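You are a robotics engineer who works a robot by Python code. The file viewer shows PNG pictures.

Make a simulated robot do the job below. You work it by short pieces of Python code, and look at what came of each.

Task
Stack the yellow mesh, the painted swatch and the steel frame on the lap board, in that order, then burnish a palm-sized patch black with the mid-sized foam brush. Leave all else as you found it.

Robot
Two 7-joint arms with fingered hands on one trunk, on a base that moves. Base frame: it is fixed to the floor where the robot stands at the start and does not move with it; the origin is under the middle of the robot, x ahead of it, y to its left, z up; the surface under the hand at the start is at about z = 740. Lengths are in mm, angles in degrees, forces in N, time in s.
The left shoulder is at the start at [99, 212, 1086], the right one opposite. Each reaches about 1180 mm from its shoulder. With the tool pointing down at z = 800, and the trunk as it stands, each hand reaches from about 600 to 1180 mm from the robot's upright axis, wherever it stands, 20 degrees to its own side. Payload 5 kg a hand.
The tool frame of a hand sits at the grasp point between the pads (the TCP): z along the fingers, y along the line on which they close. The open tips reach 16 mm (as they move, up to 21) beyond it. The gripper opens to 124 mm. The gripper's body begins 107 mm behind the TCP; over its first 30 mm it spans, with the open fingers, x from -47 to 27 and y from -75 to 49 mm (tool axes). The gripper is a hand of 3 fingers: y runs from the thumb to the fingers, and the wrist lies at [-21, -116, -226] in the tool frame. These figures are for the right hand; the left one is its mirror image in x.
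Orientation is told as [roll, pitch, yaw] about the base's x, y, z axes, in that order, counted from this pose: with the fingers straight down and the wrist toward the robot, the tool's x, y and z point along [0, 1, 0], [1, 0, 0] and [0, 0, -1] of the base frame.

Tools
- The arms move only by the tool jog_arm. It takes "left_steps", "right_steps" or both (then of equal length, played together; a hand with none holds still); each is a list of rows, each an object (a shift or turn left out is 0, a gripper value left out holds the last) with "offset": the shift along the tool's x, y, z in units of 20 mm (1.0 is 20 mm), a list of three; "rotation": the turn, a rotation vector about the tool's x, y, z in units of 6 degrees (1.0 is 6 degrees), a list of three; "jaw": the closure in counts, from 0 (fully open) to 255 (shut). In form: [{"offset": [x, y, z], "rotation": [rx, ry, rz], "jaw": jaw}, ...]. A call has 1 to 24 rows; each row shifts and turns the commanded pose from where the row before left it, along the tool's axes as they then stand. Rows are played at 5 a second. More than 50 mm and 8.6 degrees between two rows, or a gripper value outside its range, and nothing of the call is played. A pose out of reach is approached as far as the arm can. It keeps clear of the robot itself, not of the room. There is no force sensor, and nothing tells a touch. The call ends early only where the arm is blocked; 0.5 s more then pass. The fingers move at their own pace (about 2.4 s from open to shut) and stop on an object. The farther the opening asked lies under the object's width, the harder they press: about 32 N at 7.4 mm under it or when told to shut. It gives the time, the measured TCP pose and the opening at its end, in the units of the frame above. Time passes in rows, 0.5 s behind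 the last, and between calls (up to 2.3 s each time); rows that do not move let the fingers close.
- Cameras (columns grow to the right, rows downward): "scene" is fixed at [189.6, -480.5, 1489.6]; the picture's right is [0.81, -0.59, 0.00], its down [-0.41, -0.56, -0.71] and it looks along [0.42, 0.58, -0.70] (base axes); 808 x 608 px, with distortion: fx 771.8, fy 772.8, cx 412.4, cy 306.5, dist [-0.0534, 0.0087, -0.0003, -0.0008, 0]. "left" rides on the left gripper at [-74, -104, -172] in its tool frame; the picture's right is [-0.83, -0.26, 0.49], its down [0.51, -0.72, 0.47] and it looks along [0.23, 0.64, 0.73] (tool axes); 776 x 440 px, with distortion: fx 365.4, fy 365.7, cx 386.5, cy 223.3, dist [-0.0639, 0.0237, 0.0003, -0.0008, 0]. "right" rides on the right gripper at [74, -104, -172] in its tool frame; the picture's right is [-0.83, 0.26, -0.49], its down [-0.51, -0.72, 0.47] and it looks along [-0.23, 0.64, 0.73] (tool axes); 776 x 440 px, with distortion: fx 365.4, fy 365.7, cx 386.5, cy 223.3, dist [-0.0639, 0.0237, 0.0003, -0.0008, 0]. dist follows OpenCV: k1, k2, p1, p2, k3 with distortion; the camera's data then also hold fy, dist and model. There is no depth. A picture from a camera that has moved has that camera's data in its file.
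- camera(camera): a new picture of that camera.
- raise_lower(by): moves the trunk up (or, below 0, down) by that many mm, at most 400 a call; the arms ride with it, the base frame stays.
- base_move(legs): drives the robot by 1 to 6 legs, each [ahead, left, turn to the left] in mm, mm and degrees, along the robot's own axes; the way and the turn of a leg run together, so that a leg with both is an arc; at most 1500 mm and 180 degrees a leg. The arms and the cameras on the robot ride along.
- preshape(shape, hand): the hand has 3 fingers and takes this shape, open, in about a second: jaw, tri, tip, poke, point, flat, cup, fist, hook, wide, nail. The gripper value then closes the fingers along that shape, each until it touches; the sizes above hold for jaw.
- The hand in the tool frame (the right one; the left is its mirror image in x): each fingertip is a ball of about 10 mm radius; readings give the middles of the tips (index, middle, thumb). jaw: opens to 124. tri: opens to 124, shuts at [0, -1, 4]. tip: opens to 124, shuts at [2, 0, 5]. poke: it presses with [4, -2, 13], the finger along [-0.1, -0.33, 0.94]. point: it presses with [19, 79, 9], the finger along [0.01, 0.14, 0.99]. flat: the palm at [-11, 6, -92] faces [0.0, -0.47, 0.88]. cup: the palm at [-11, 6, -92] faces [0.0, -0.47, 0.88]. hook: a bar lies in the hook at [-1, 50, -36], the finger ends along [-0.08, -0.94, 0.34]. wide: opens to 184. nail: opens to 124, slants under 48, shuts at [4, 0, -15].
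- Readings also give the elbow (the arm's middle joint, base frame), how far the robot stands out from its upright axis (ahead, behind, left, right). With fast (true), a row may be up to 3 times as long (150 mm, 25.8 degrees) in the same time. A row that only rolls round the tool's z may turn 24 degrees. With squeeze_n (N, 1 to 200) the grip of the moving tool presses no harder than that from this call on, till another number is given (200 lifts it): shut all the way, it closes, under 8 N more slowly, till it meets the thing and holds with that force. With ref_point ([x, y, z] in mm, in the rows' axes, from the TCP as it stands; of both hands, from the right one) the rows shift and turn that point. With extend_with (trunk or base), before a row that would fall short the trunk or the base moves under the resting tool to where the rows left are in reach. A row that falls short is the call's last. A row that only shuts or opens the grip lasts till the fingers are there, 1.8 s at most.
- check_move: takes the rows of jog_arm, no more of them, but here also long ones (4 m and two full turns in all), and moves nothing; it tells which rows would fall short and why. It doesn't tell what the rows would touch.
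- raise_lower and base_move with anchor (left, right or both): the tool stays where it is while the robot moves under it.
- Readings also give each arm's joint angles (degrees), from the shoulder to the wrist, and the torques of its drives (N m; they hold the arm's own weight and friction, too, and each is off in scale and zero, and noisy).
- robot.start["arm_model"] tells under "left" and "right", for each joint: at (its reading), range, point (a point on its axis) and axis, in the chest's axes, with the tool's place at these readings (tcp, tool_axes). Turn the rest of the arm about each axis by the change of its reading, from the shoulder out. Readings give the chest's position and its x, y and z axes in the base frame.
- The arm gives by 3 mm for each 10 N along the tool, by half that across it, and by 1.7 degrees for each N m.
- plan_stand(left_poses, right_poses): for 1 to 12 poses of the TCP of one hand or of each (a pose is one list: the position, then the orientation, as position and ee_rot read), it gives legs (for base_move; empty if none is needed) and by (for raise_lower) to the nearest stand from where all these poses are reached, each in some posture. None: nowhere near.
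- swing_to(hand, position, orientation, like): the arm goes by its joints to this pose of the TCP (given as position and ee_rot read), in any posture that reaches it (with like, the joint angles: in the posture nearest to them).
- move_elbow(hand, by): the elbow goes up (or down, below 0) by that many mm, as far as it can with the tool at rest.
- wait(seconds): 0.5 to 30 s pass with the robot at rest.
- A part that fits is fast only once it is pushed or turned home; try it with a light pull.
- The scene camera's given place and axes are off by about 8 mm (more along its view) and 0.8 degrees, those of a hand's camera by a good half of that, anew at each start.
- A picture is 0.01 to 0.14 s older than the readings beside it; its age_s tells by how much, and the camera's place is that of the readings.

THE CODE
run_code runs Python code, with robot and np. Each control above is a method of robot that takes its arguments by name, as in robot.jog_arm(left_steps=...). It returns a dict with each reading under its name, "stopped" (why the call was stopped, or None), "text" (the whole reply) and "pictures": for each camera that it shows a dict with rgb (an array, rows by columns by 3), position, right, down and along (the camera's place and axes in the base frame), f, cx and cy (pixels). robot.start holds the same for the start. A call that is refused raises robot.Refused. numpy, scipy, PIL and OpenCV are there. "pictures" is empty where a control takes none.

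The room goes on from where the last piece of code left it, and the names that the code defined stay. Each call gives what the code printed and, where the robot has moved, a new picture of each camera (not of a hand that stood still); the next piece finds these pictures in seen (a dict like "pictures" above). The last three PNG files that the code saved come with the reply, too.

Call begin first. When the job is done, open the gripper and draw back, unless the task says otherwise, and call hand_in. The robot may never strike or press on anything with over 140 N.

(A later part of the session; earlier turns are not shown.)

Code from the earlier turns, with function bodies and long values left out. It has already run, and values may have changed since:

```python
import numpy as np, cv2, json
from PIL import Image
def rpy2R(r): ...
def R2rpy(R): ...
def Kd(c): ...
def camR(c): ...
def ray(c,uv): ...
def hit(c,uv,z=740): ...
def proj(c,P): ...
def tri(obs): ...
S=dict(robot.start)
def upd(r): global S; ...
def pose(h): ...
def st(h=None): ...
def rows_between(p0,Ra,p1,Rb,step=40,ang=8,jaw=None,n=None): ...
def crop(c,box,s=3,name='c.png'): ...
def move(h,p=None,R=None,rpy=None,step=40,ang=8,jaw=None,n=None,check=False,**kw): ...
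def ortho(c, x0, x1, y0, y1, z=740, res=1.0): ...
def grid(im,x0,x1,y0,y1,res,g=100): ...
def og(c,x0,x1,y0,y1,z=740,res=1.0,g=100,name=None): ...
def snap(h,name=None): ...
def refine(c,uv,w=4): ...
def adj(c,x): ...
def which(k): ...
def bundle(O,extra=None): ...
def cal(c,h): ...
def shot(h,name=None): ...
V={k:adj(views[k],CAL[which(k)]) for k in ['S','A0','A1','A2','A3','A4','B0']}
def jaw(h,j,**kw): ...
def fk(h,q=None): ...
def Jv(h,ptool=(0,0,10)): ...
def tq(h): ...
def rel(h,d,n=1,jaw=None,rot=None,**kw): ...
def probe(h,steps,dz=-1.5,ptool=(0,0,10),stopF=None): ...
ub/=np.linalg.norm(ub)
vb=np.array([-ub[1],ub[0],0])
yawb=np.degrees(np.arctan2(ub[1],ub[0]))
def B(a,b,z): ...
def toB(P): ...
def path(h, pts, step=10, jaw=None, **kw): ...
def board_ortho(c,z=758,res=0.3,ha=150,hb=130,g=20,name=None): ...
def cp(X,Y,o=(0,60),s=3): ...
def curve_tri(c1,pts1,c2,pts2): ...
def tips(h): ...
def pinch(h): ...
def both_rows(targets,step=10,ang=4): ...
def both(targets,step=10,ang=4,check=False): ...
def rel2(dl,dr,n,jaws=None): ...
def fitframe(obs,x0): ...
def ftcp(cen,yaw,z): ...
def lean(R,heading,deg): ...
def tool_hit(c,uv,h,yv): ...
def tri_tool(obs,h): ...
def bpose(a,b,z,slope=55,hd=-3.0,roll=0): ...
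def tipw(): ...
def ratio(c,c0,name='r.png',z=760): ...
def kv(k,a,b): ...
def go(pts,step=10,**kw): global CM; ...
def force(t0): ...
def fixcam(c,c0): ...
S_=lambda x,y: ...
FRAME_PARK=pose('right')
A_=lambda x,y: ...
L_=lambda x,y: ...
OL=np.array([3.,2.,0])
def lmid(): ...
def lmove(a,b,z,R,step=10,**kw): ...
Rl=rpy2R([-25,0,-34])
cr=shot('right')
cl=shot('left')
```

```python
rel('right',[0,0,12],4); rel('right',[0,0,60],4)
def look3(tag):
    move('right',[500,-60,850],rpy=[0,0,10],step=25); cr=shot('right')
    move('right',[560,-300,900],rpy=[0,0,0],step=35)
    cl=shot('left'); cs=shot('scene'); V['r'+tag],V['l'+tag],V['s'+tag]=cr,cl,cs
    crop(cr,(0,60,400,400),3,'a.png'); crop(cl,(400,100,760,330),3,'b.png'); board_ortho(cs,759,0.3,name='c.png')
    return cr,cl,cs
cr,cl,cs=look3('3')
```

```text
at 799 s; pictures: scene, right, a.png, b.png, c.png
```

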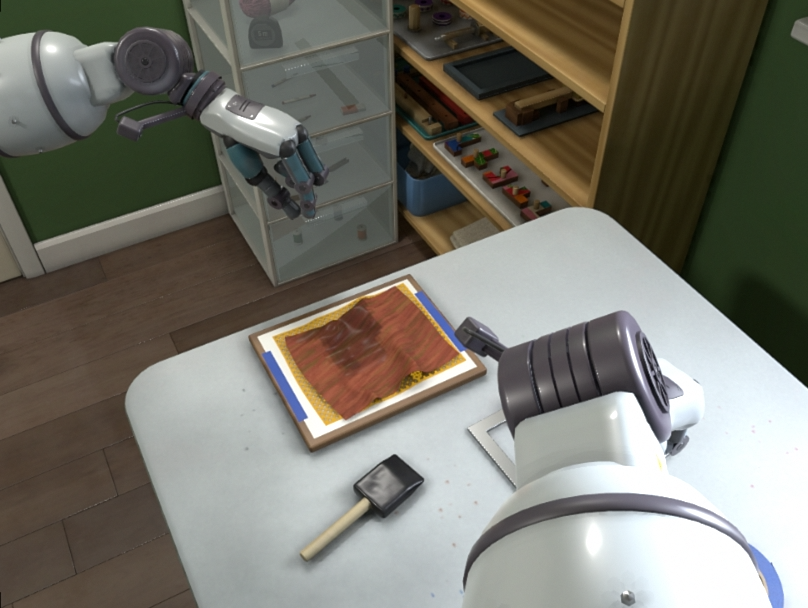

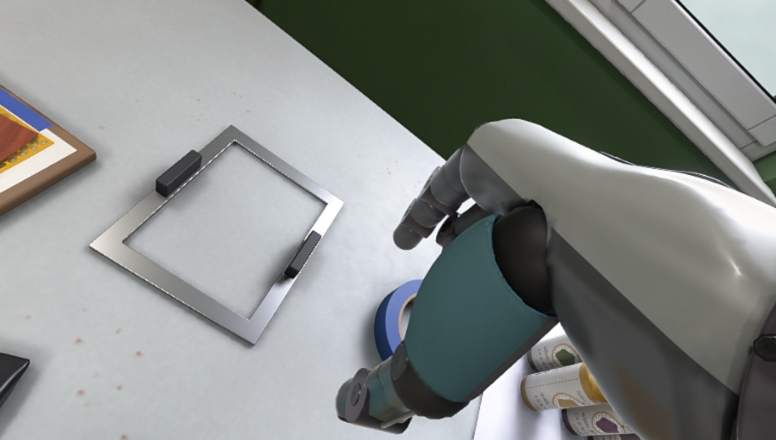

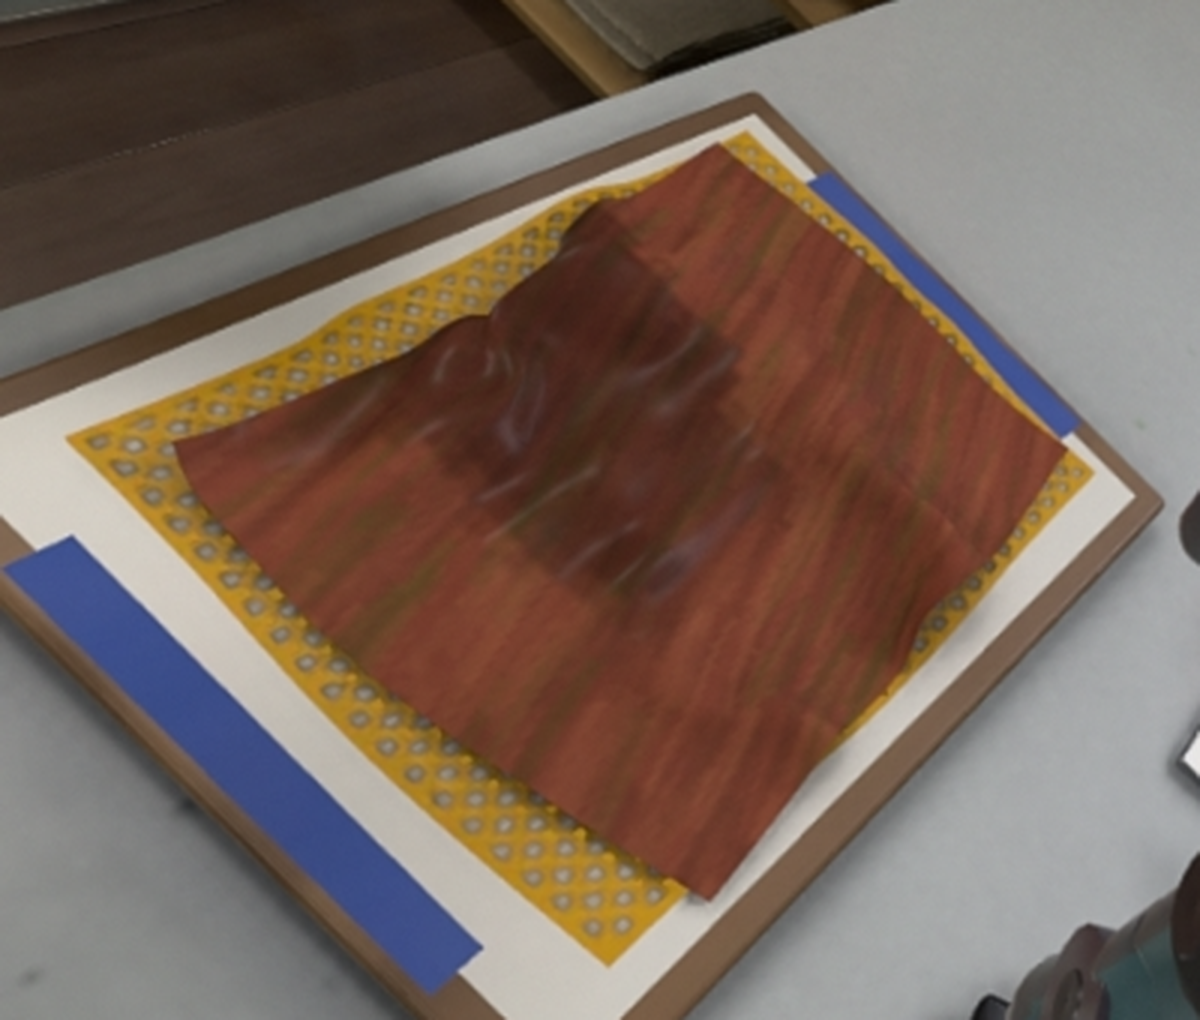

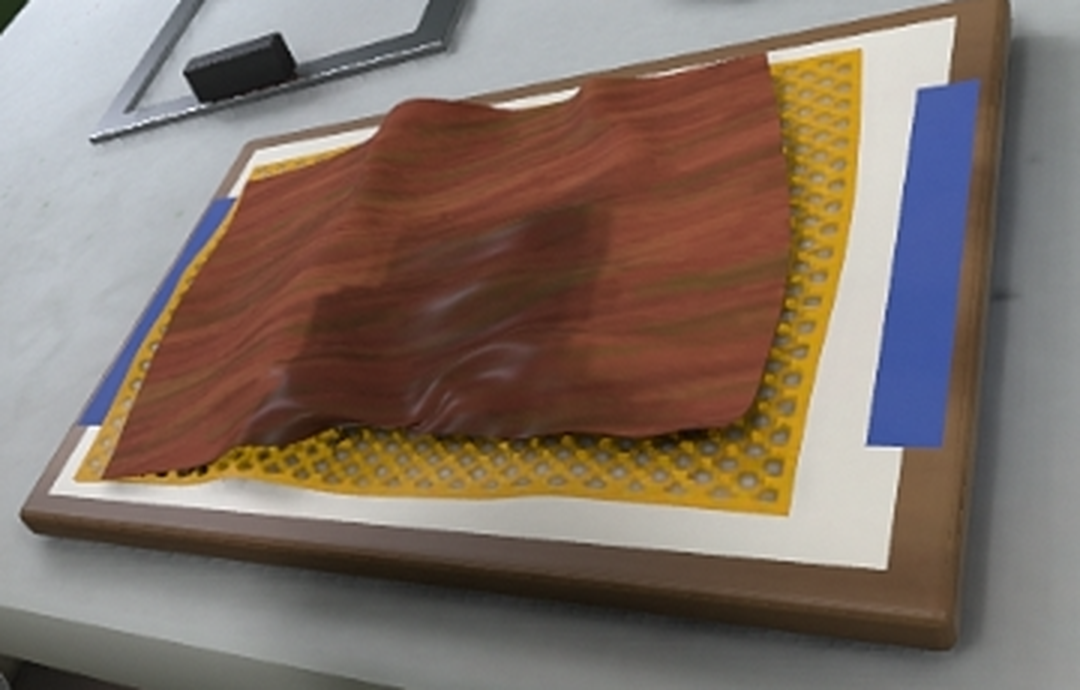

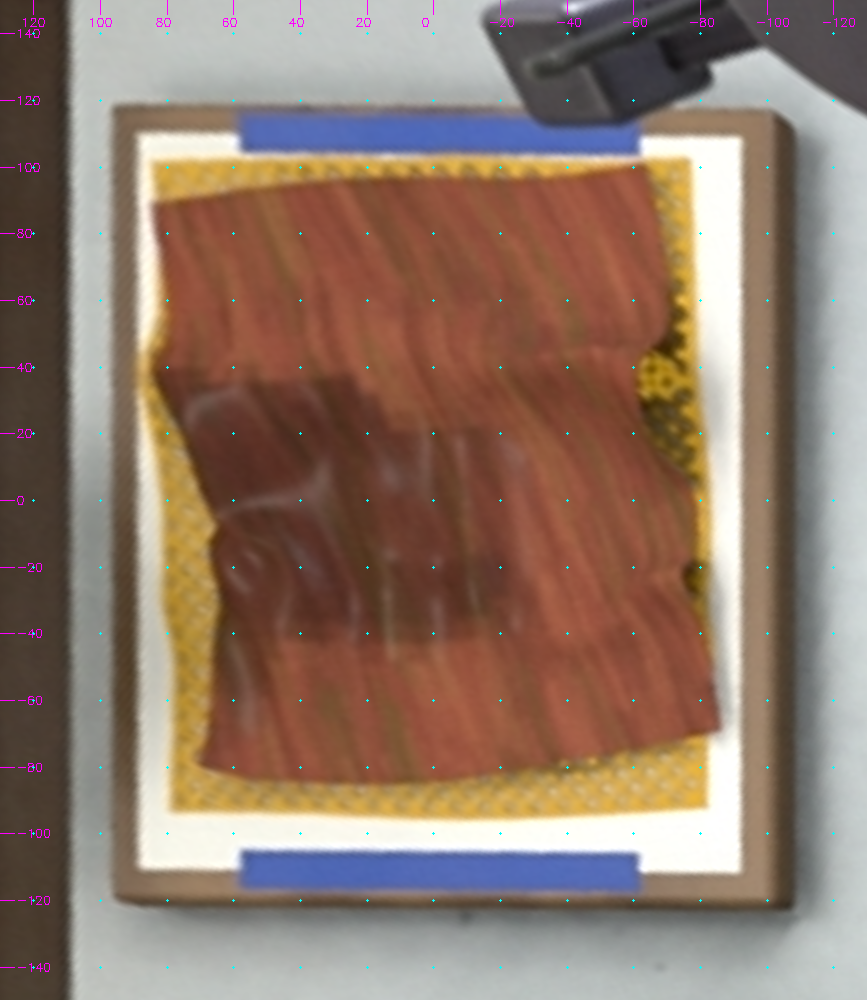

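```python
jaw('right',248,squeeze_n=5); jaw('left',248,squeeze_n=5)
def hmid(h): return (np.array(S[h+'_fingertips'][0])+np.array(S[h+'_fingertips'][2]))/2
def hmove(h,a,b,z,R,step=10,**kw): return move(h,B(a,b,z)+(OL if h=='left' else 0)-R@hmid(h),R=R,step=step,**kw)
def touch(h,F,n=14,dz=-1.2):
    t0=tq(h); out=[]
    w=1/np.array([.5,.5,.4,.3,.06,.06,.04])
    for i in range(n):
        rel(h,[0,0,dz]); J=Jv(h,hmid(h)); dt=tq(h)-t0
        Fz=-(J[:,2]*w)@(dt*w)/((J[:,2]*w)@(J[:,2]*w)); out.append(round(Fz,1))
        if Fz>F: break
    print(h,'touch',out,[toB(t-(OL if h=='left' else 0)) for t in tips(h)[[0,2]]])
RLp=lean(rpy2R([0,0,-90]),0,8); RRp=lean(rpy2R([0,0,75]),0,-10)
print(hmove('left',84,-48,770,RLp,step=30,check=True)); print(hmove('right',-62,-52,770,RRp,step=30,check=True))
hmove('left',84,-20,830,RLp,step=30); hmove('left',84,-48,790,RLp,step=12); hmove('left',84,-48,774,RLp,step=6); touch('left',4)
hmove('right',-70,-90,850,RRp,step=30); hmove('right',-62,-52,790,RRp,step=12); hmove('right',-62,-52,773,RRp,step=6); touch('right',1.8)
cs=shot('scene'); cl=shot('left'); cr=shot('right')
```

```text
every row is in reach
left fingertips at the last pose, as now bent (base frame): [[605.0, -3.0, 771.0], [630.0, 12.0, 830.0], [608.0, 20.0, 771.0]]
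every row is in reach
right fingertips at the last pose, as now bent (base frame): [[463.0, 33.0, 768.0], [463.0, 14.0, 832.0], [459.0, 10.0, 769.0]]
left touch [np.float64(0.4), np.float64(0.2), np.float64(0.3), np.float64(0.8), np.float64(0.7), np.float64(1.5), np.float64(4.6)] [array([ 82.9, -57.9, 766.2]), array([ 83.2, -33.4, 766.9])]
right touch [np.float64(-0.4), np.float64(0.9), np.float64(0.8), np.float64(-0.1), np.float64(0.7), np.float64(2.1)] [array([-61.7, -39.6, 765.9]), array([-63. , -63.9, 768.1])]
at 821 s; pictures: scene, right, left
```

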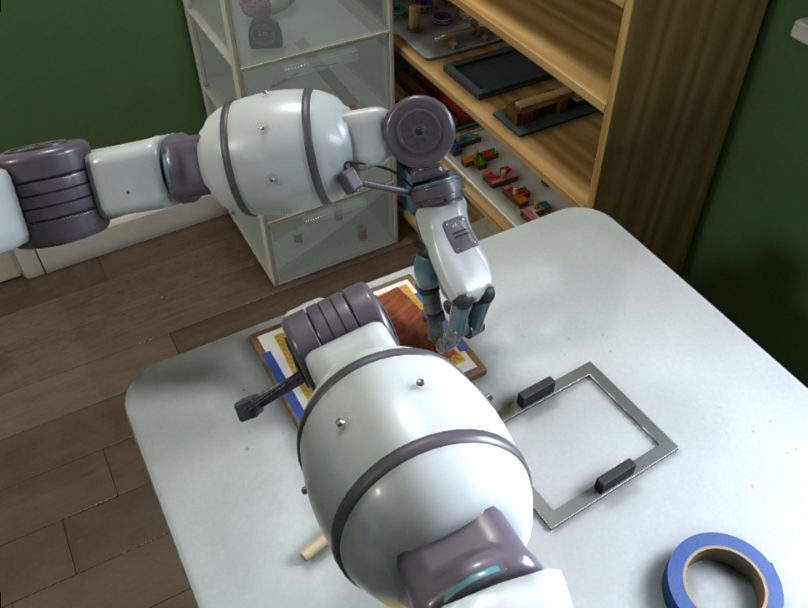

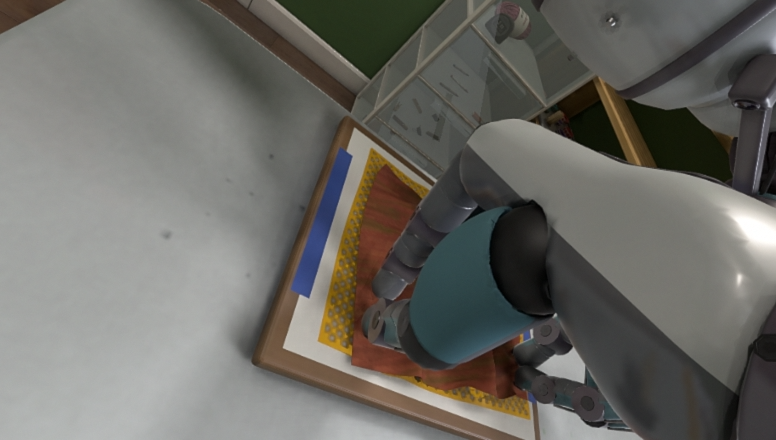

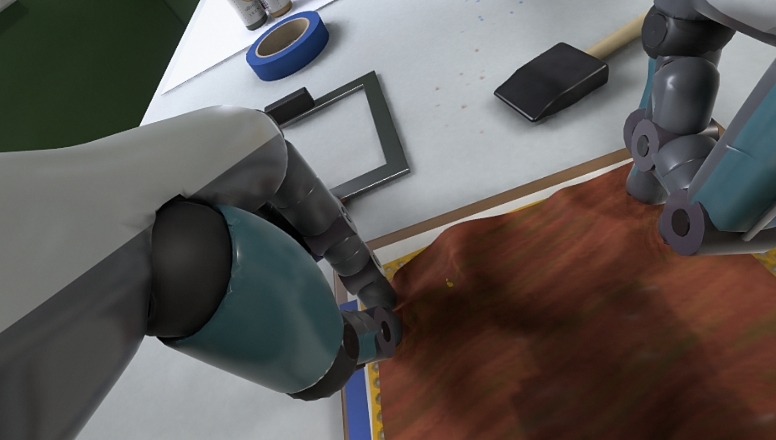

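```python
rel('right',-9*ub,4); cl=shot('left'); Image.fromarray(cl['rgb']).save('a.png')
rel('right',-9*ub,4); cr=shot('right'); crop(cr,(250,120,560,440),3,'b.png'); cl=shot('left'); Image.fromarray(cl['rgb']).save('c.png')
```

```text
at 824 s; pictures: scene, right, a.png, b.png, c.png
```

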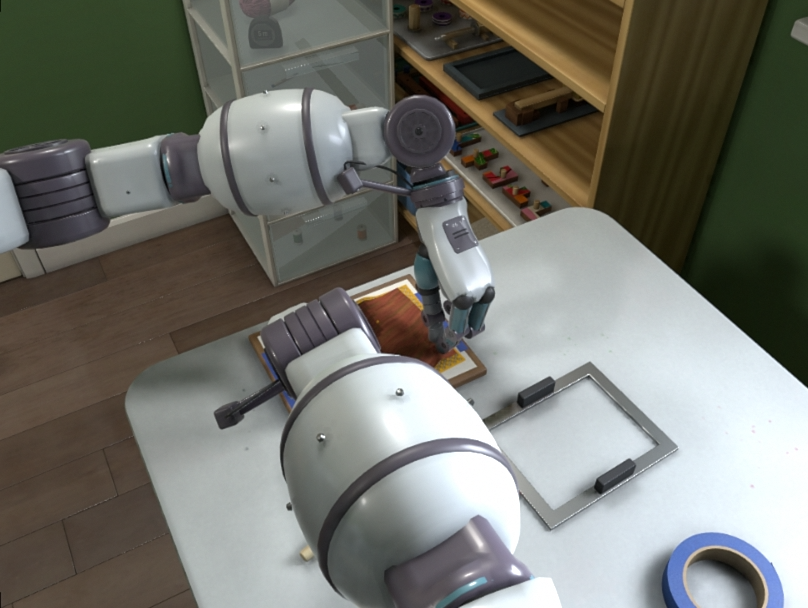

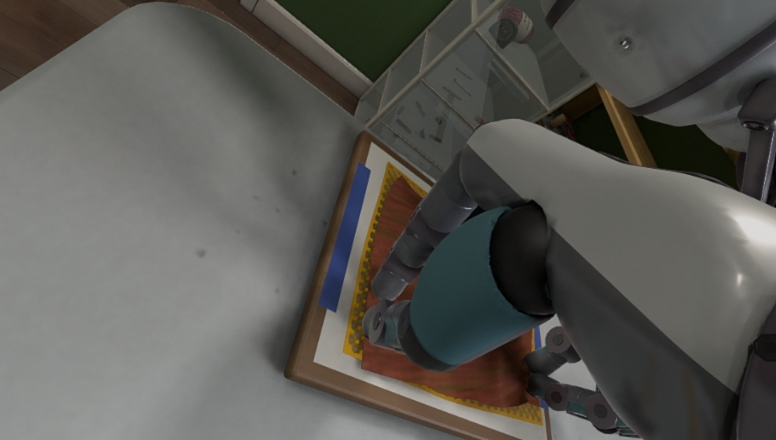

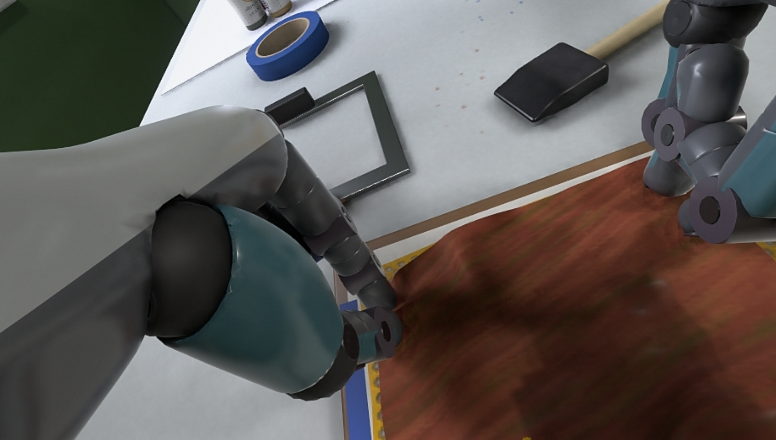

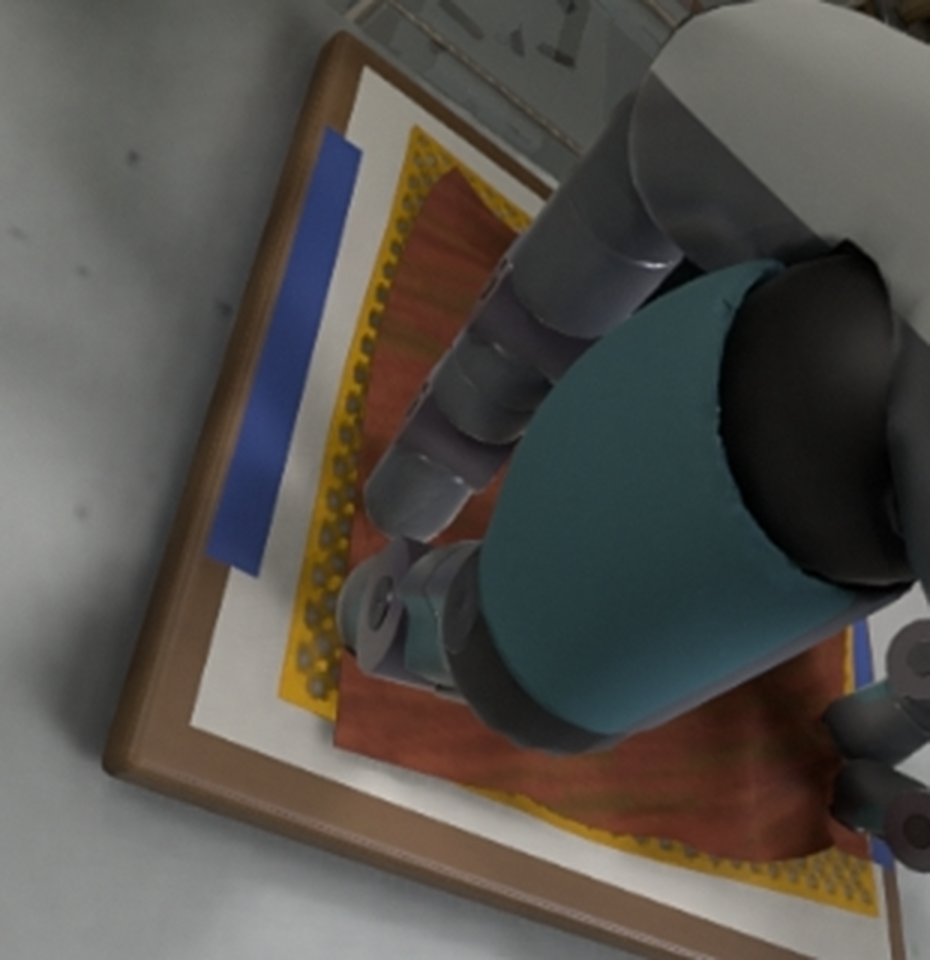

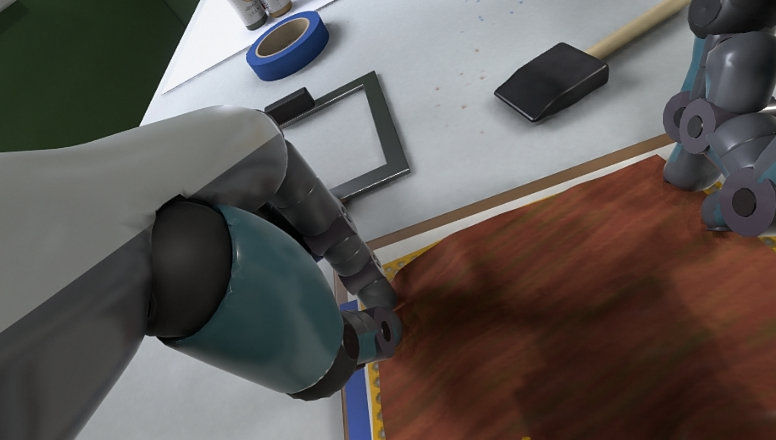

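```python
rel2([0,0,30],[0,0,30],5)
rel2(95*vb-4*ub,92*vb+14*ub,6)
hmove('left',79,50,774,RLp,step=6); touch('left',4)
hmove('right',-66,42,773,RRp,step=6); touch('right',2.4)
rel('right',-18*ub+2*vb,8); cl=shot('left'); Image.fromarray(cl['rgb']).save('d.png')
rel2([0,0,30],[0,0,30],5); rel2([0,60,50],[0,-60,50],4)
move('left',[560,250,850],rpy=[0,-20,-55],step=25)
cr,cl,cs=look3('4')
```

```text
left touch [np.float64(-0.2), np.float64(0.5), np.float64(0.3), np.float64(0.4), np.float64(1.5), np.float64(4.6)] [array([ 81.7,  37.9, 768.2]), array([ 81.3,  62.5, 768.3])]
right touch [np.float64(1.5), np.float64(1.2), np.float64(-0.2), np.float64(1.9), np.float64(4.1)] [array([-65.1,  53.9, 765.2]), array([-65.8,  30.2, 767.8])]
at 847 s; pictures: scene, right, left, a.png, b.png, c.png
```

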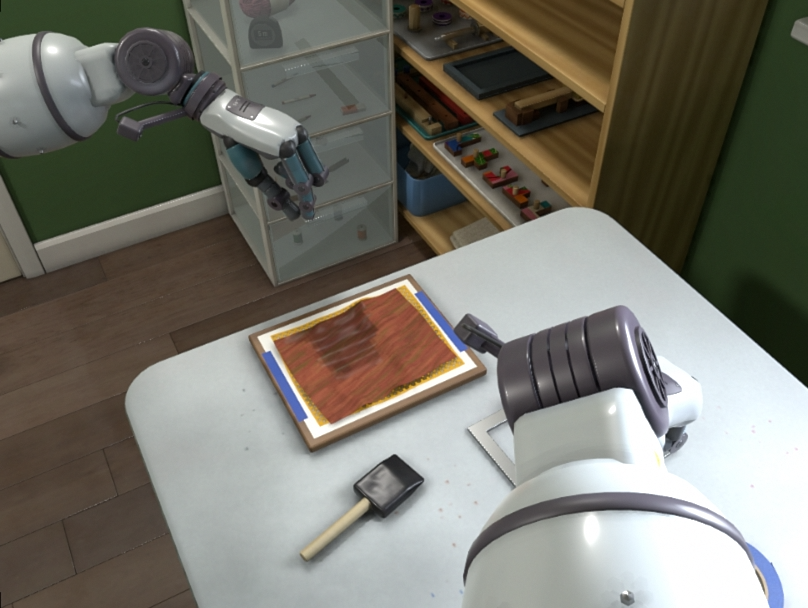

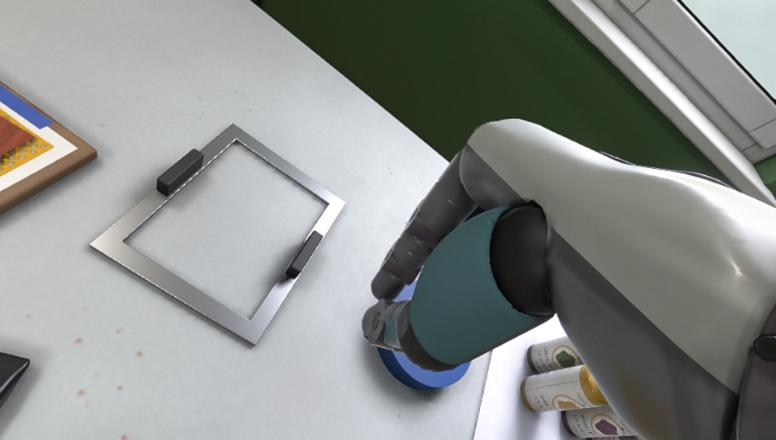

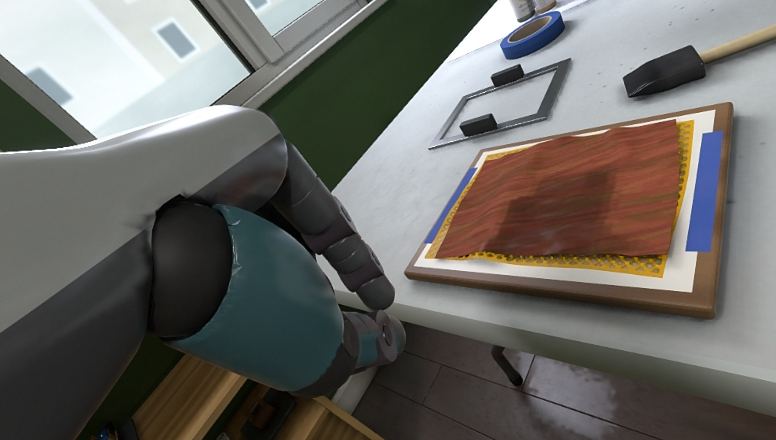

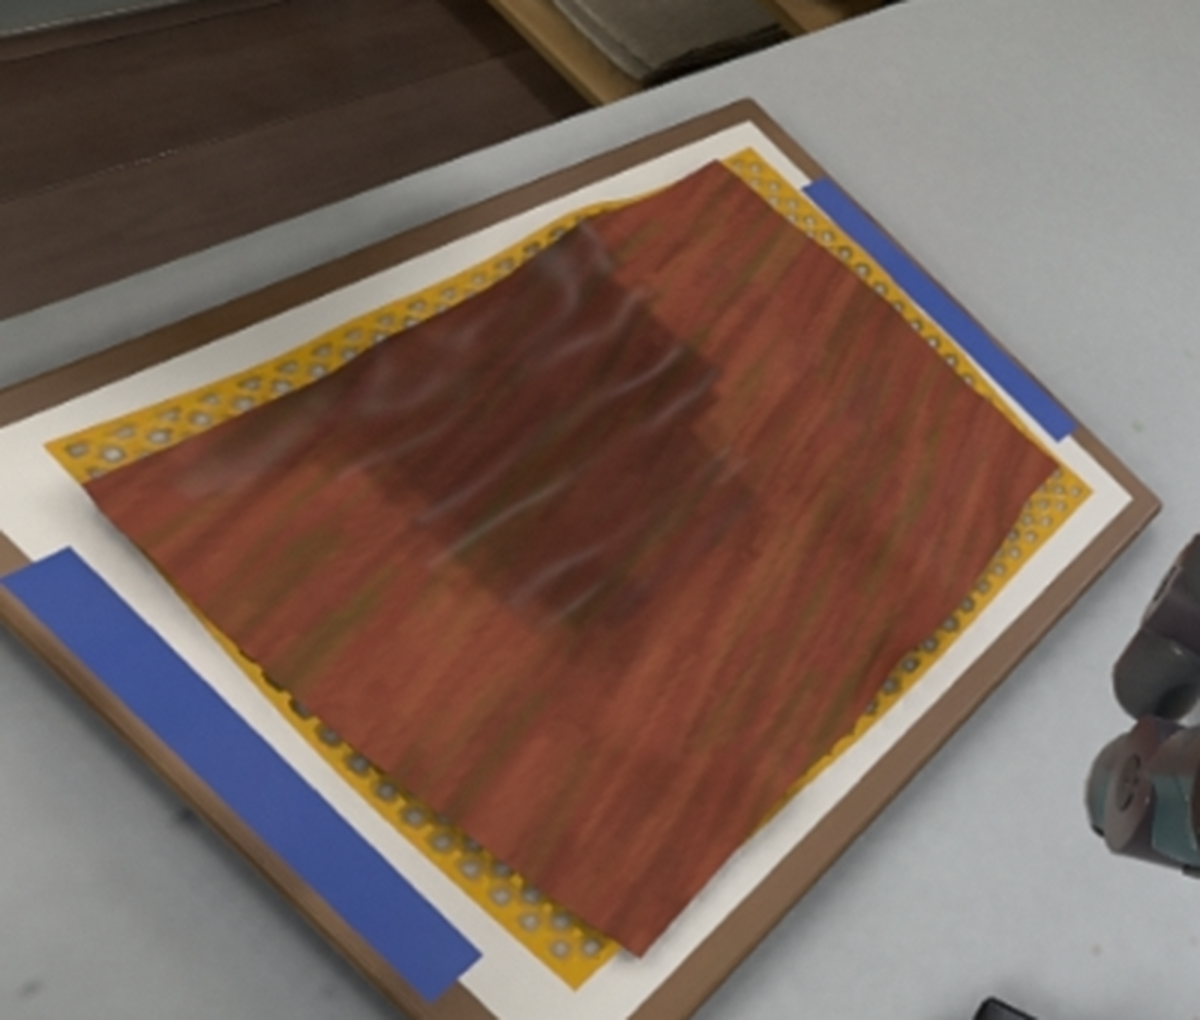

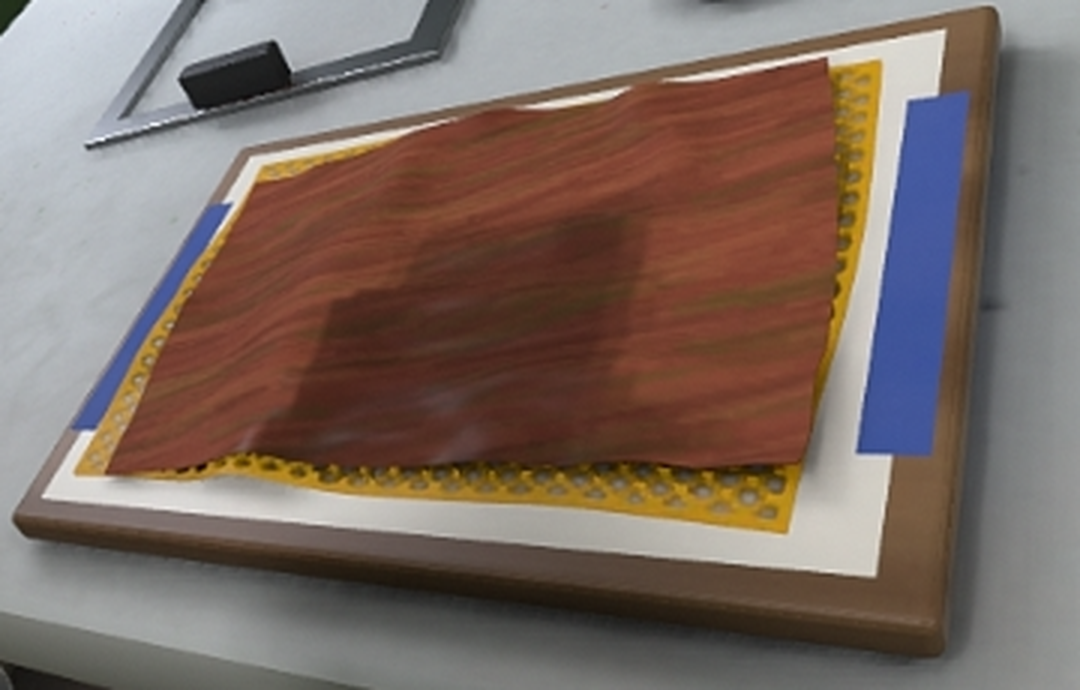

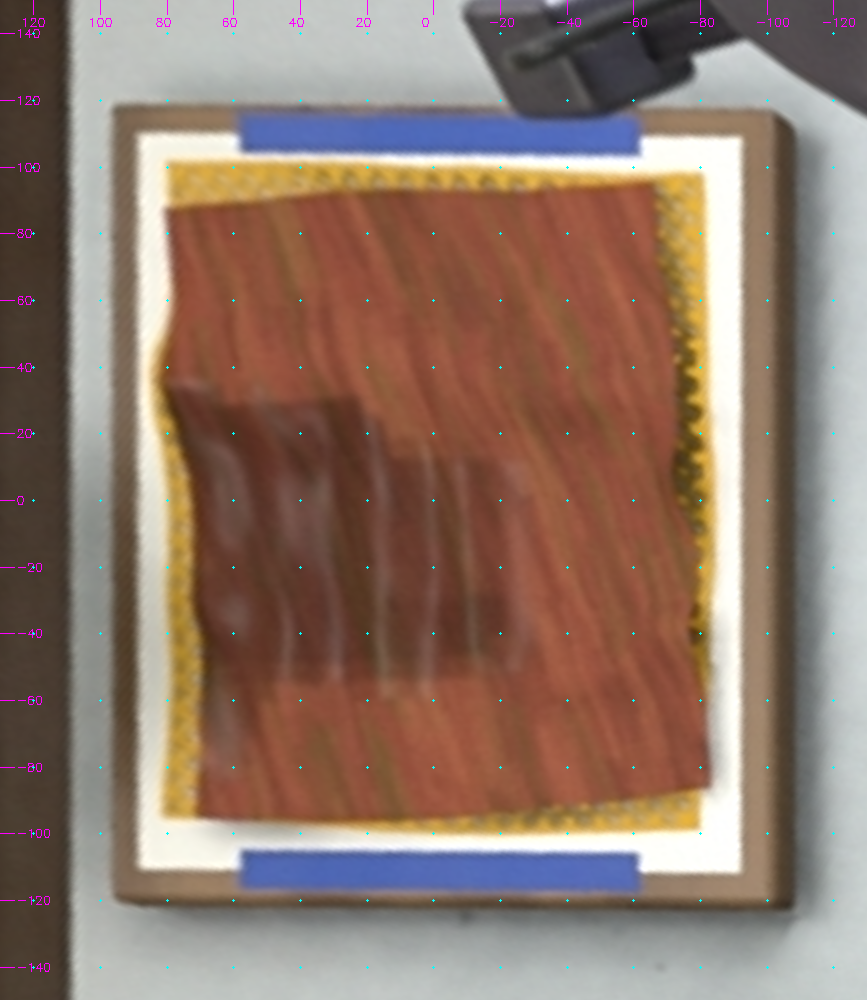

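```python
A_=lambda x,y:cp(x,y,(0,60),3); L_=lambda x,y:cp(x,y,(400,100),3)
SWC=[]
for nm,a,l in [('nl',(84,484),(806,462)),('fl',(717,160),(108,471)),('fr',(1060,466),(256,183)),('nr',(640,957),(829,57))]:
    P,e=tri([(cr,A_(*a)),(cl,L_(*l))]); print(nm,toB(P),toB(hit(cr,A_(*a),760))); SWC.append(toB(hit(cr,A_(*a),760)))
SWC=np.array(SWC); print(SWC.mean(0),np.degrees(np.arctan2(*(SWC[1]+SWC[2]-SWC[0]-SWC[3])[1::-1])),-np.degrees(np.arctan2(*(SWC[0]+SWC[1]-SWC[2]-SWC[3])[:2])))
upd(robot.preshape(shape='tri',hand='right')); jaw('right',198,squeeze_n=200)
pp=FRAME_PARK[0]
move('right',[620,-160,870],rpy=[0,5,50],step=30)
move('right',[pp[0],pp[1],820],rpy=[0,8,86.2],step=25)
move('right',[pp[0],pp[1],785],rpy=[0,8,86.2],step=10); st('right'); print(tips('right'))
cr=shot('right'); crop(cr,(260,190,500,430),4,'a.png')
```

```text
nl [-95.6  68.1 759.6] [-96.2  67.7 760. ]
fl [ 89.5  79.9 757.4] [ 86.1  77.7 760. ]
fr [ 99.3 -68.3 757. ] [ 95.1 -68.8 760. ]
nr [-84.9 -85.  756.2] [-86.7 -85.2 760. ]
[ -0.4  -2.2 760. ] 4.125512575188406 3.543446681348953
right [656.1, -116.6, 785.7] [0.0, 8.0, 86.5] w 27.1 tri q [121.3, 27.9, -88.7, 64.7, 109.9, -69.3, -54.9] elb [293.6, -433.4, 1044.9]
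[[ 645.9  -93.4  776.8]
 [ 669.6  -95.3  777.5]
 [ 654.1 -141.3  784.6]]
at 855 s; pictures: scene, right, a.png
```

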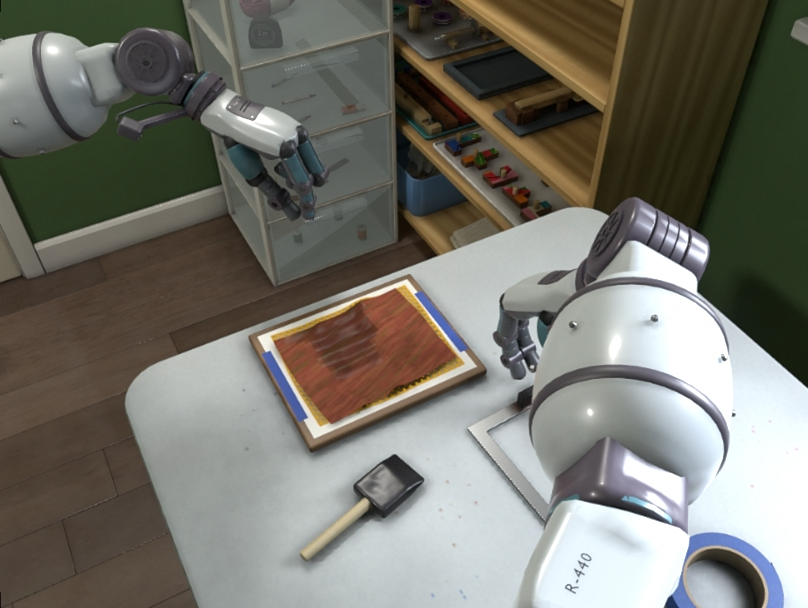

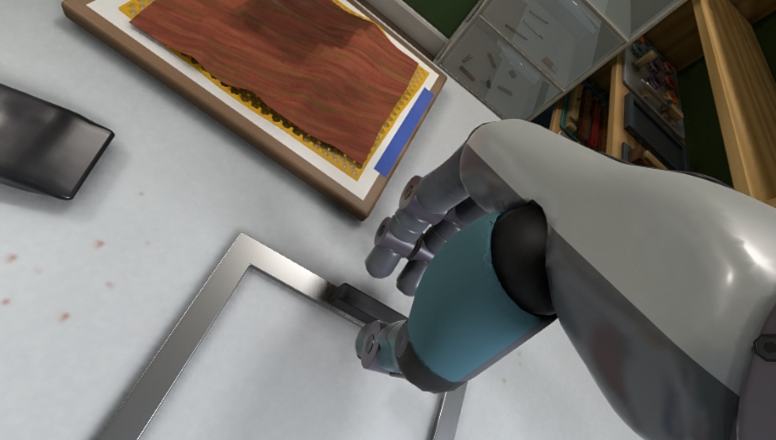

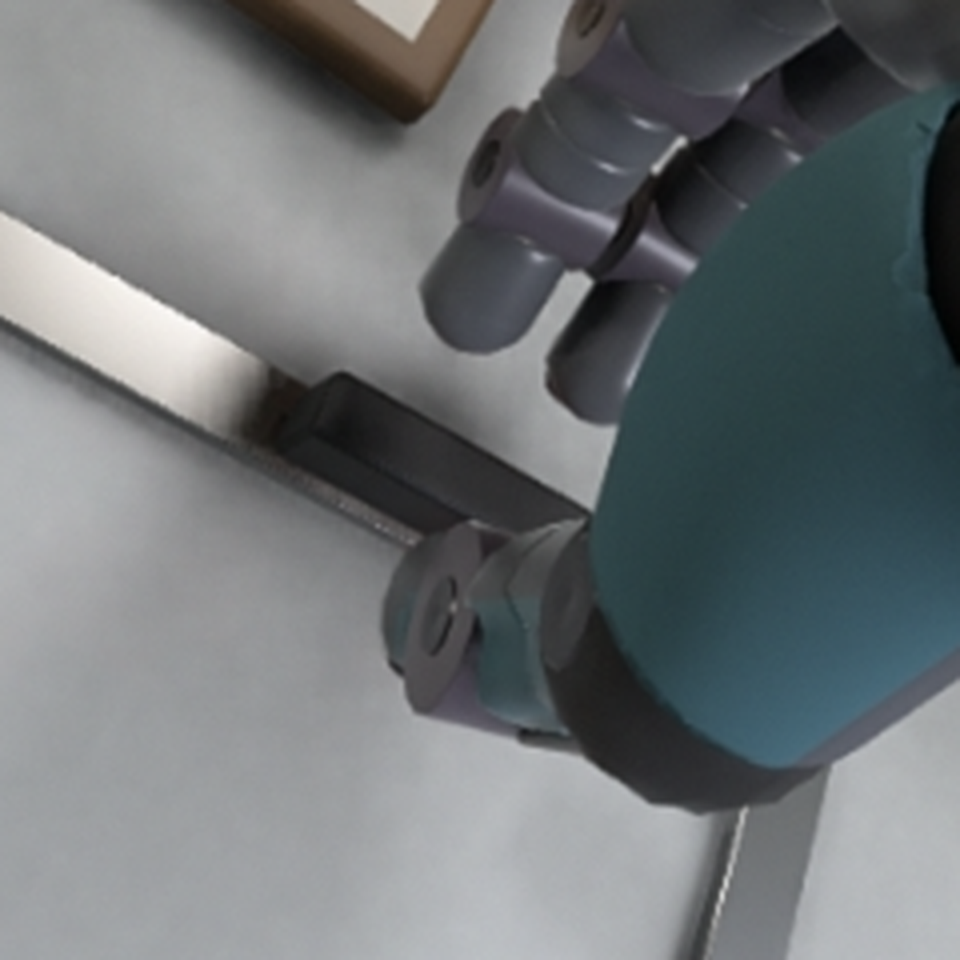

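```python
move('right',[pp[0],pp[1]+0.5,761],rpy=[0,8,86.3],step=4); st('right')
R=pose('right')[1]
r=upd(robot.jog_arm(right_steps=[{'jaw':j,'offset':(R.T@np.array([0,0,-0.2])/20).tolist()} for j in (210,220,232,245,255)])); jaw('right',255); st('right'); print(S['right_fingertips'])
rel('right',[0,0,12],n=4)
move('right',pose('right')[0]+[0,0,25],rpy=[0,11.5,86.3],step=5,ang=1); upd(robot.wait(seconds=0.4)); print(S['right_fingertips'],S['right_width'])
rel('right',[0,0,35],n=4)
yF=yawb+3.8
cen=B(0,-1.5,0); tg=cen+70*np.array([-np.sin(np.radians(yF)),np.cos(np.radians(yF)),0])
path('right',[([tg[0]+30,tg[1]-80,835],rpy2R([0,11.5,yF+90])),([tg[0],tg[1],825],rpy2R([0,11.5,yF+90])),([tg[0],tg[1],803],rpy2R([0,11.5,yF+90]))],step=12)
st('right'); print(tg)
cr=shot('right'); cl=shot('left'); cs=shot('scene'); crop(cl,(400,80,760,330),3,'b.png'); crop(cr,(0,160,520,440),2,'a.png')
```

```text
right [655.8, -119.3, 760.5] [0.0, 8.0, 86.5] w 27.1 tri q [119.4, 27.7, -88.4, 63.9, 109.0, -68.3, -55.9] elb [295.5, -433.1, 1036.0]
right [655.5, -117.0, 759.6] [-0.1, 7.8, 86.4] w 14.4 tri q [119.2, 27.6, -88.3, 64.0, 109.0, -68.2, -55.9] elb [294.3, -433.3, 1030.7]
[[12.1, 14.5, 5.0], [-12.8, 15.4, 3.6], [0.7, -12.0, 2.7]]
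Traceback (most recent call last):
  File "code164", line 5, in <module>
    move('right',pose('right')[0]+[0,0,25],rpy=[0,11.5,86.3],step=5,ang=1); upd(robot.wait(seconds=0.4)); print(S['right_fingertips'],S['right_width'])
                                                                                ~~~~~~~~~~^^^^^^^^^^^^^
Refused: 0.4 is not a number from 0.5 to 30
at 861 s; pictures: scene, right
```

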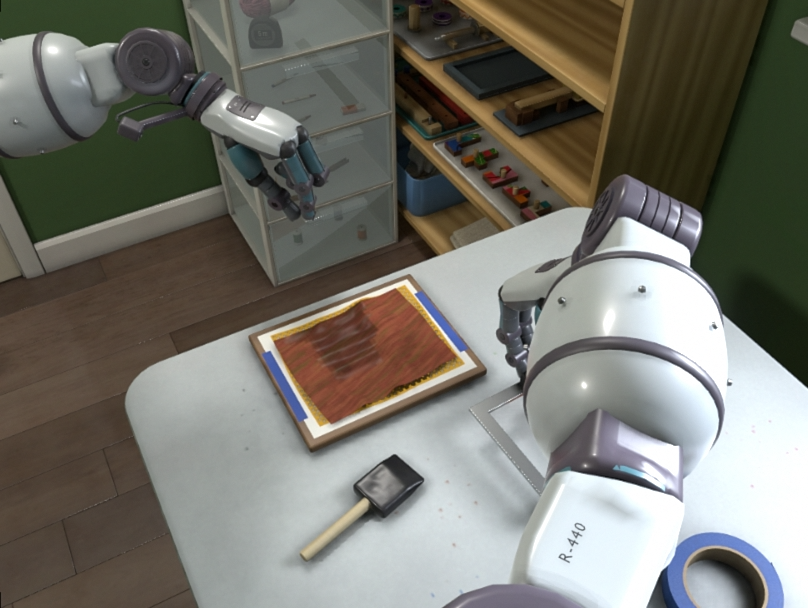

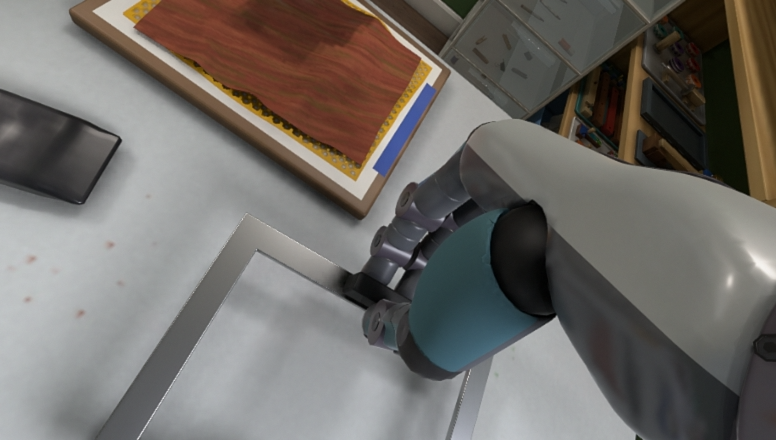

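```python
print(S['right_fingertips'],S['right_width'])
rel('right',[0,0,35],n=4)
yF=yawb+3.8
cen=B(0,-1.5,0); tg=cen+70*np.array([-np.sin(np.radians(yF)),np.cos(np.radians(yF)),0])
path('right',[([tg[0]+30,tg[1]-80,835],rpy2R([0,11.5,yF+90])),([tg[0],tg[1],825],rpy2R([0,11.5,yF+90])),([tg[0],tg[1],800],rpy2R([0,11.5,yF+90]))],step=12)
st('right'); print(tg)
cr=shot('right'); cl=shot('left'); cs=shot('scene'); crop(cl,(400,80,760,330),3,'b.png'); crop(cr,(0,160,520,440),2,'a.png')
```

```text
[[12.1, 14.5, 5.0], [-12.7, 15.5, 2.6], [0.8, -12.5, 2.1]] 12.7
right [530.1, 134.0, 801.3] [-0.1, 11.5, 86.2] w 12.0 tri q [125.7, 14.0, -94.2, 79.9, 100.1, -61.9, -23.6] elb [331.4, -325.5, 1076.9]
[532.1 132.7   0. ]
at 869 s; pictures: scene, right, b.png, a.png
```

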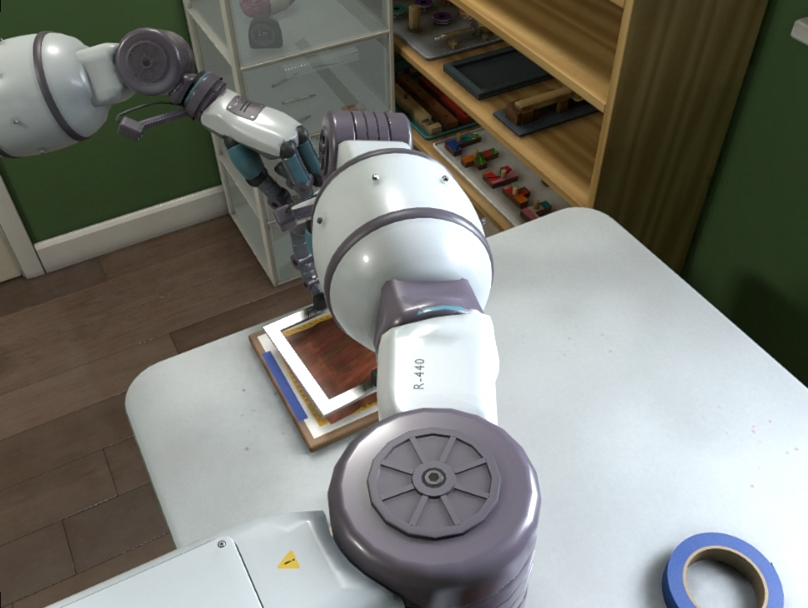

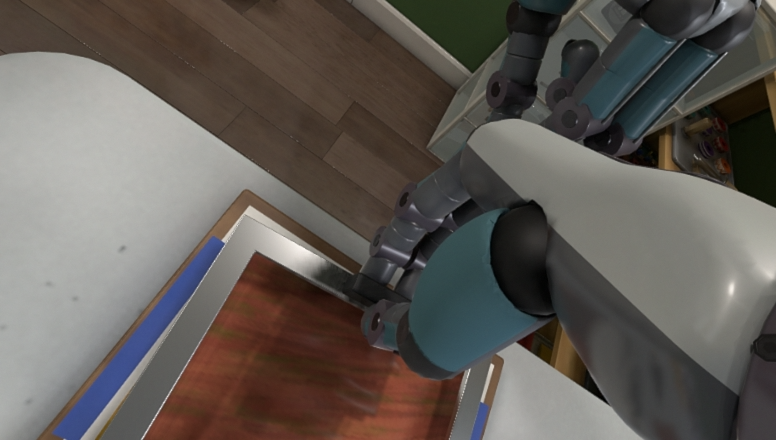

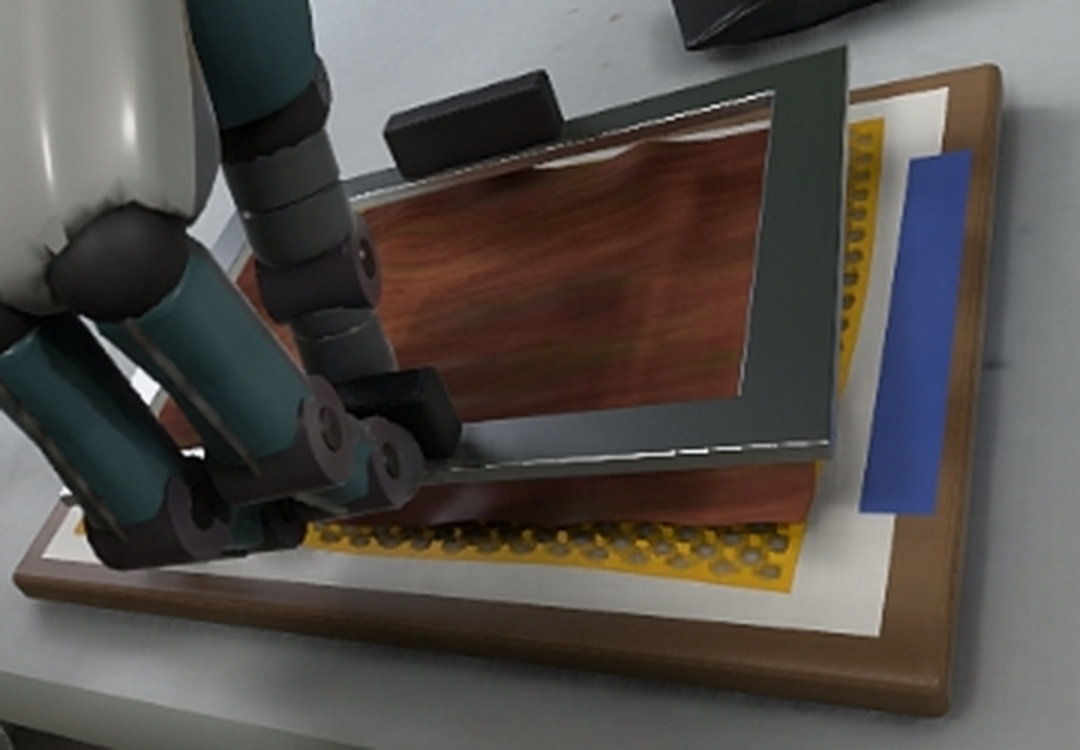

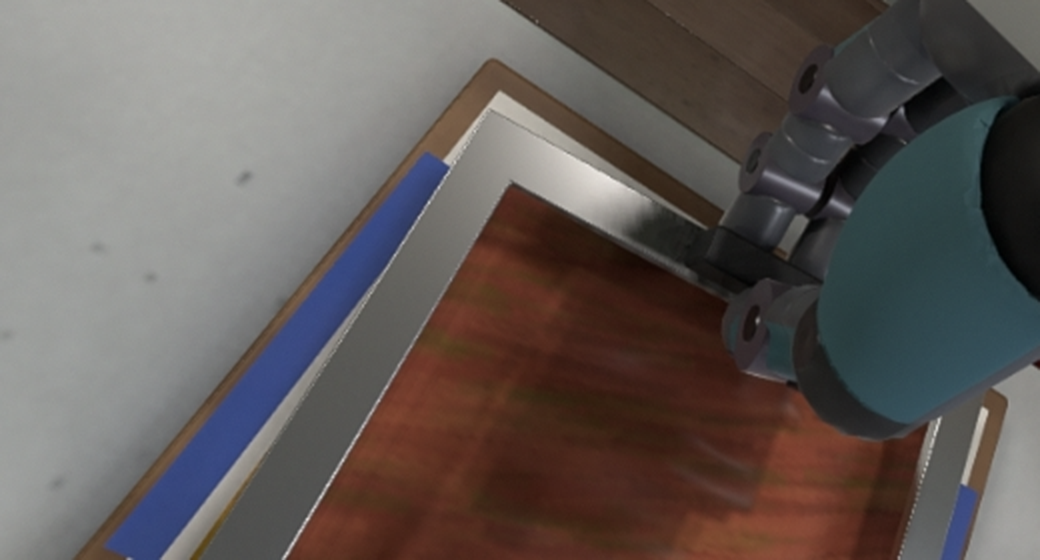

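```python
crop(cs,(245,300,385,440),6,'a.png')
L_=lambda x,y:cp(x,y,(400,80),3); A_=lambda x,y:cp(x,y,(0,160),2)
print('nl out',toB(tri([(cl,L_(831,441)),(cr,A_(490,110))])[0]),'nl in',toB(tri([(cl,L_(740,395)),(cr,A_(512,181))])[0]))
print('scene',toB(tri([(cl,L_(831,441)),(cs,(263.5,329))])[0]),toB(tri([(cl,L_(847,45)),(cs,(323.5,415))])[0]))
print('swatch nl by l+s',toB(tri([(V['l4'],cp(806,462,(400,100),3)),(V['s4'],proj(V['s4'],B(-95,70.5,759))[0])])[0]),toB(tri([(V['l4'],cp(829,57,(400,100),3)),(V['s4'],proj(V['s4'],B(-86,-83,759))[0])])[0]))
```

```text
nl out [-103.9   69.3  783.3] nl in [-86.8  55.1 782.4]
scene [-104.2   71.3  785.3] [-92.6 -81.4 778.2]
swatch nl by l+s [-95.3  69.  760.7] [-85.  -82.2 758. ]
at 869 s; pictures: a.png
```

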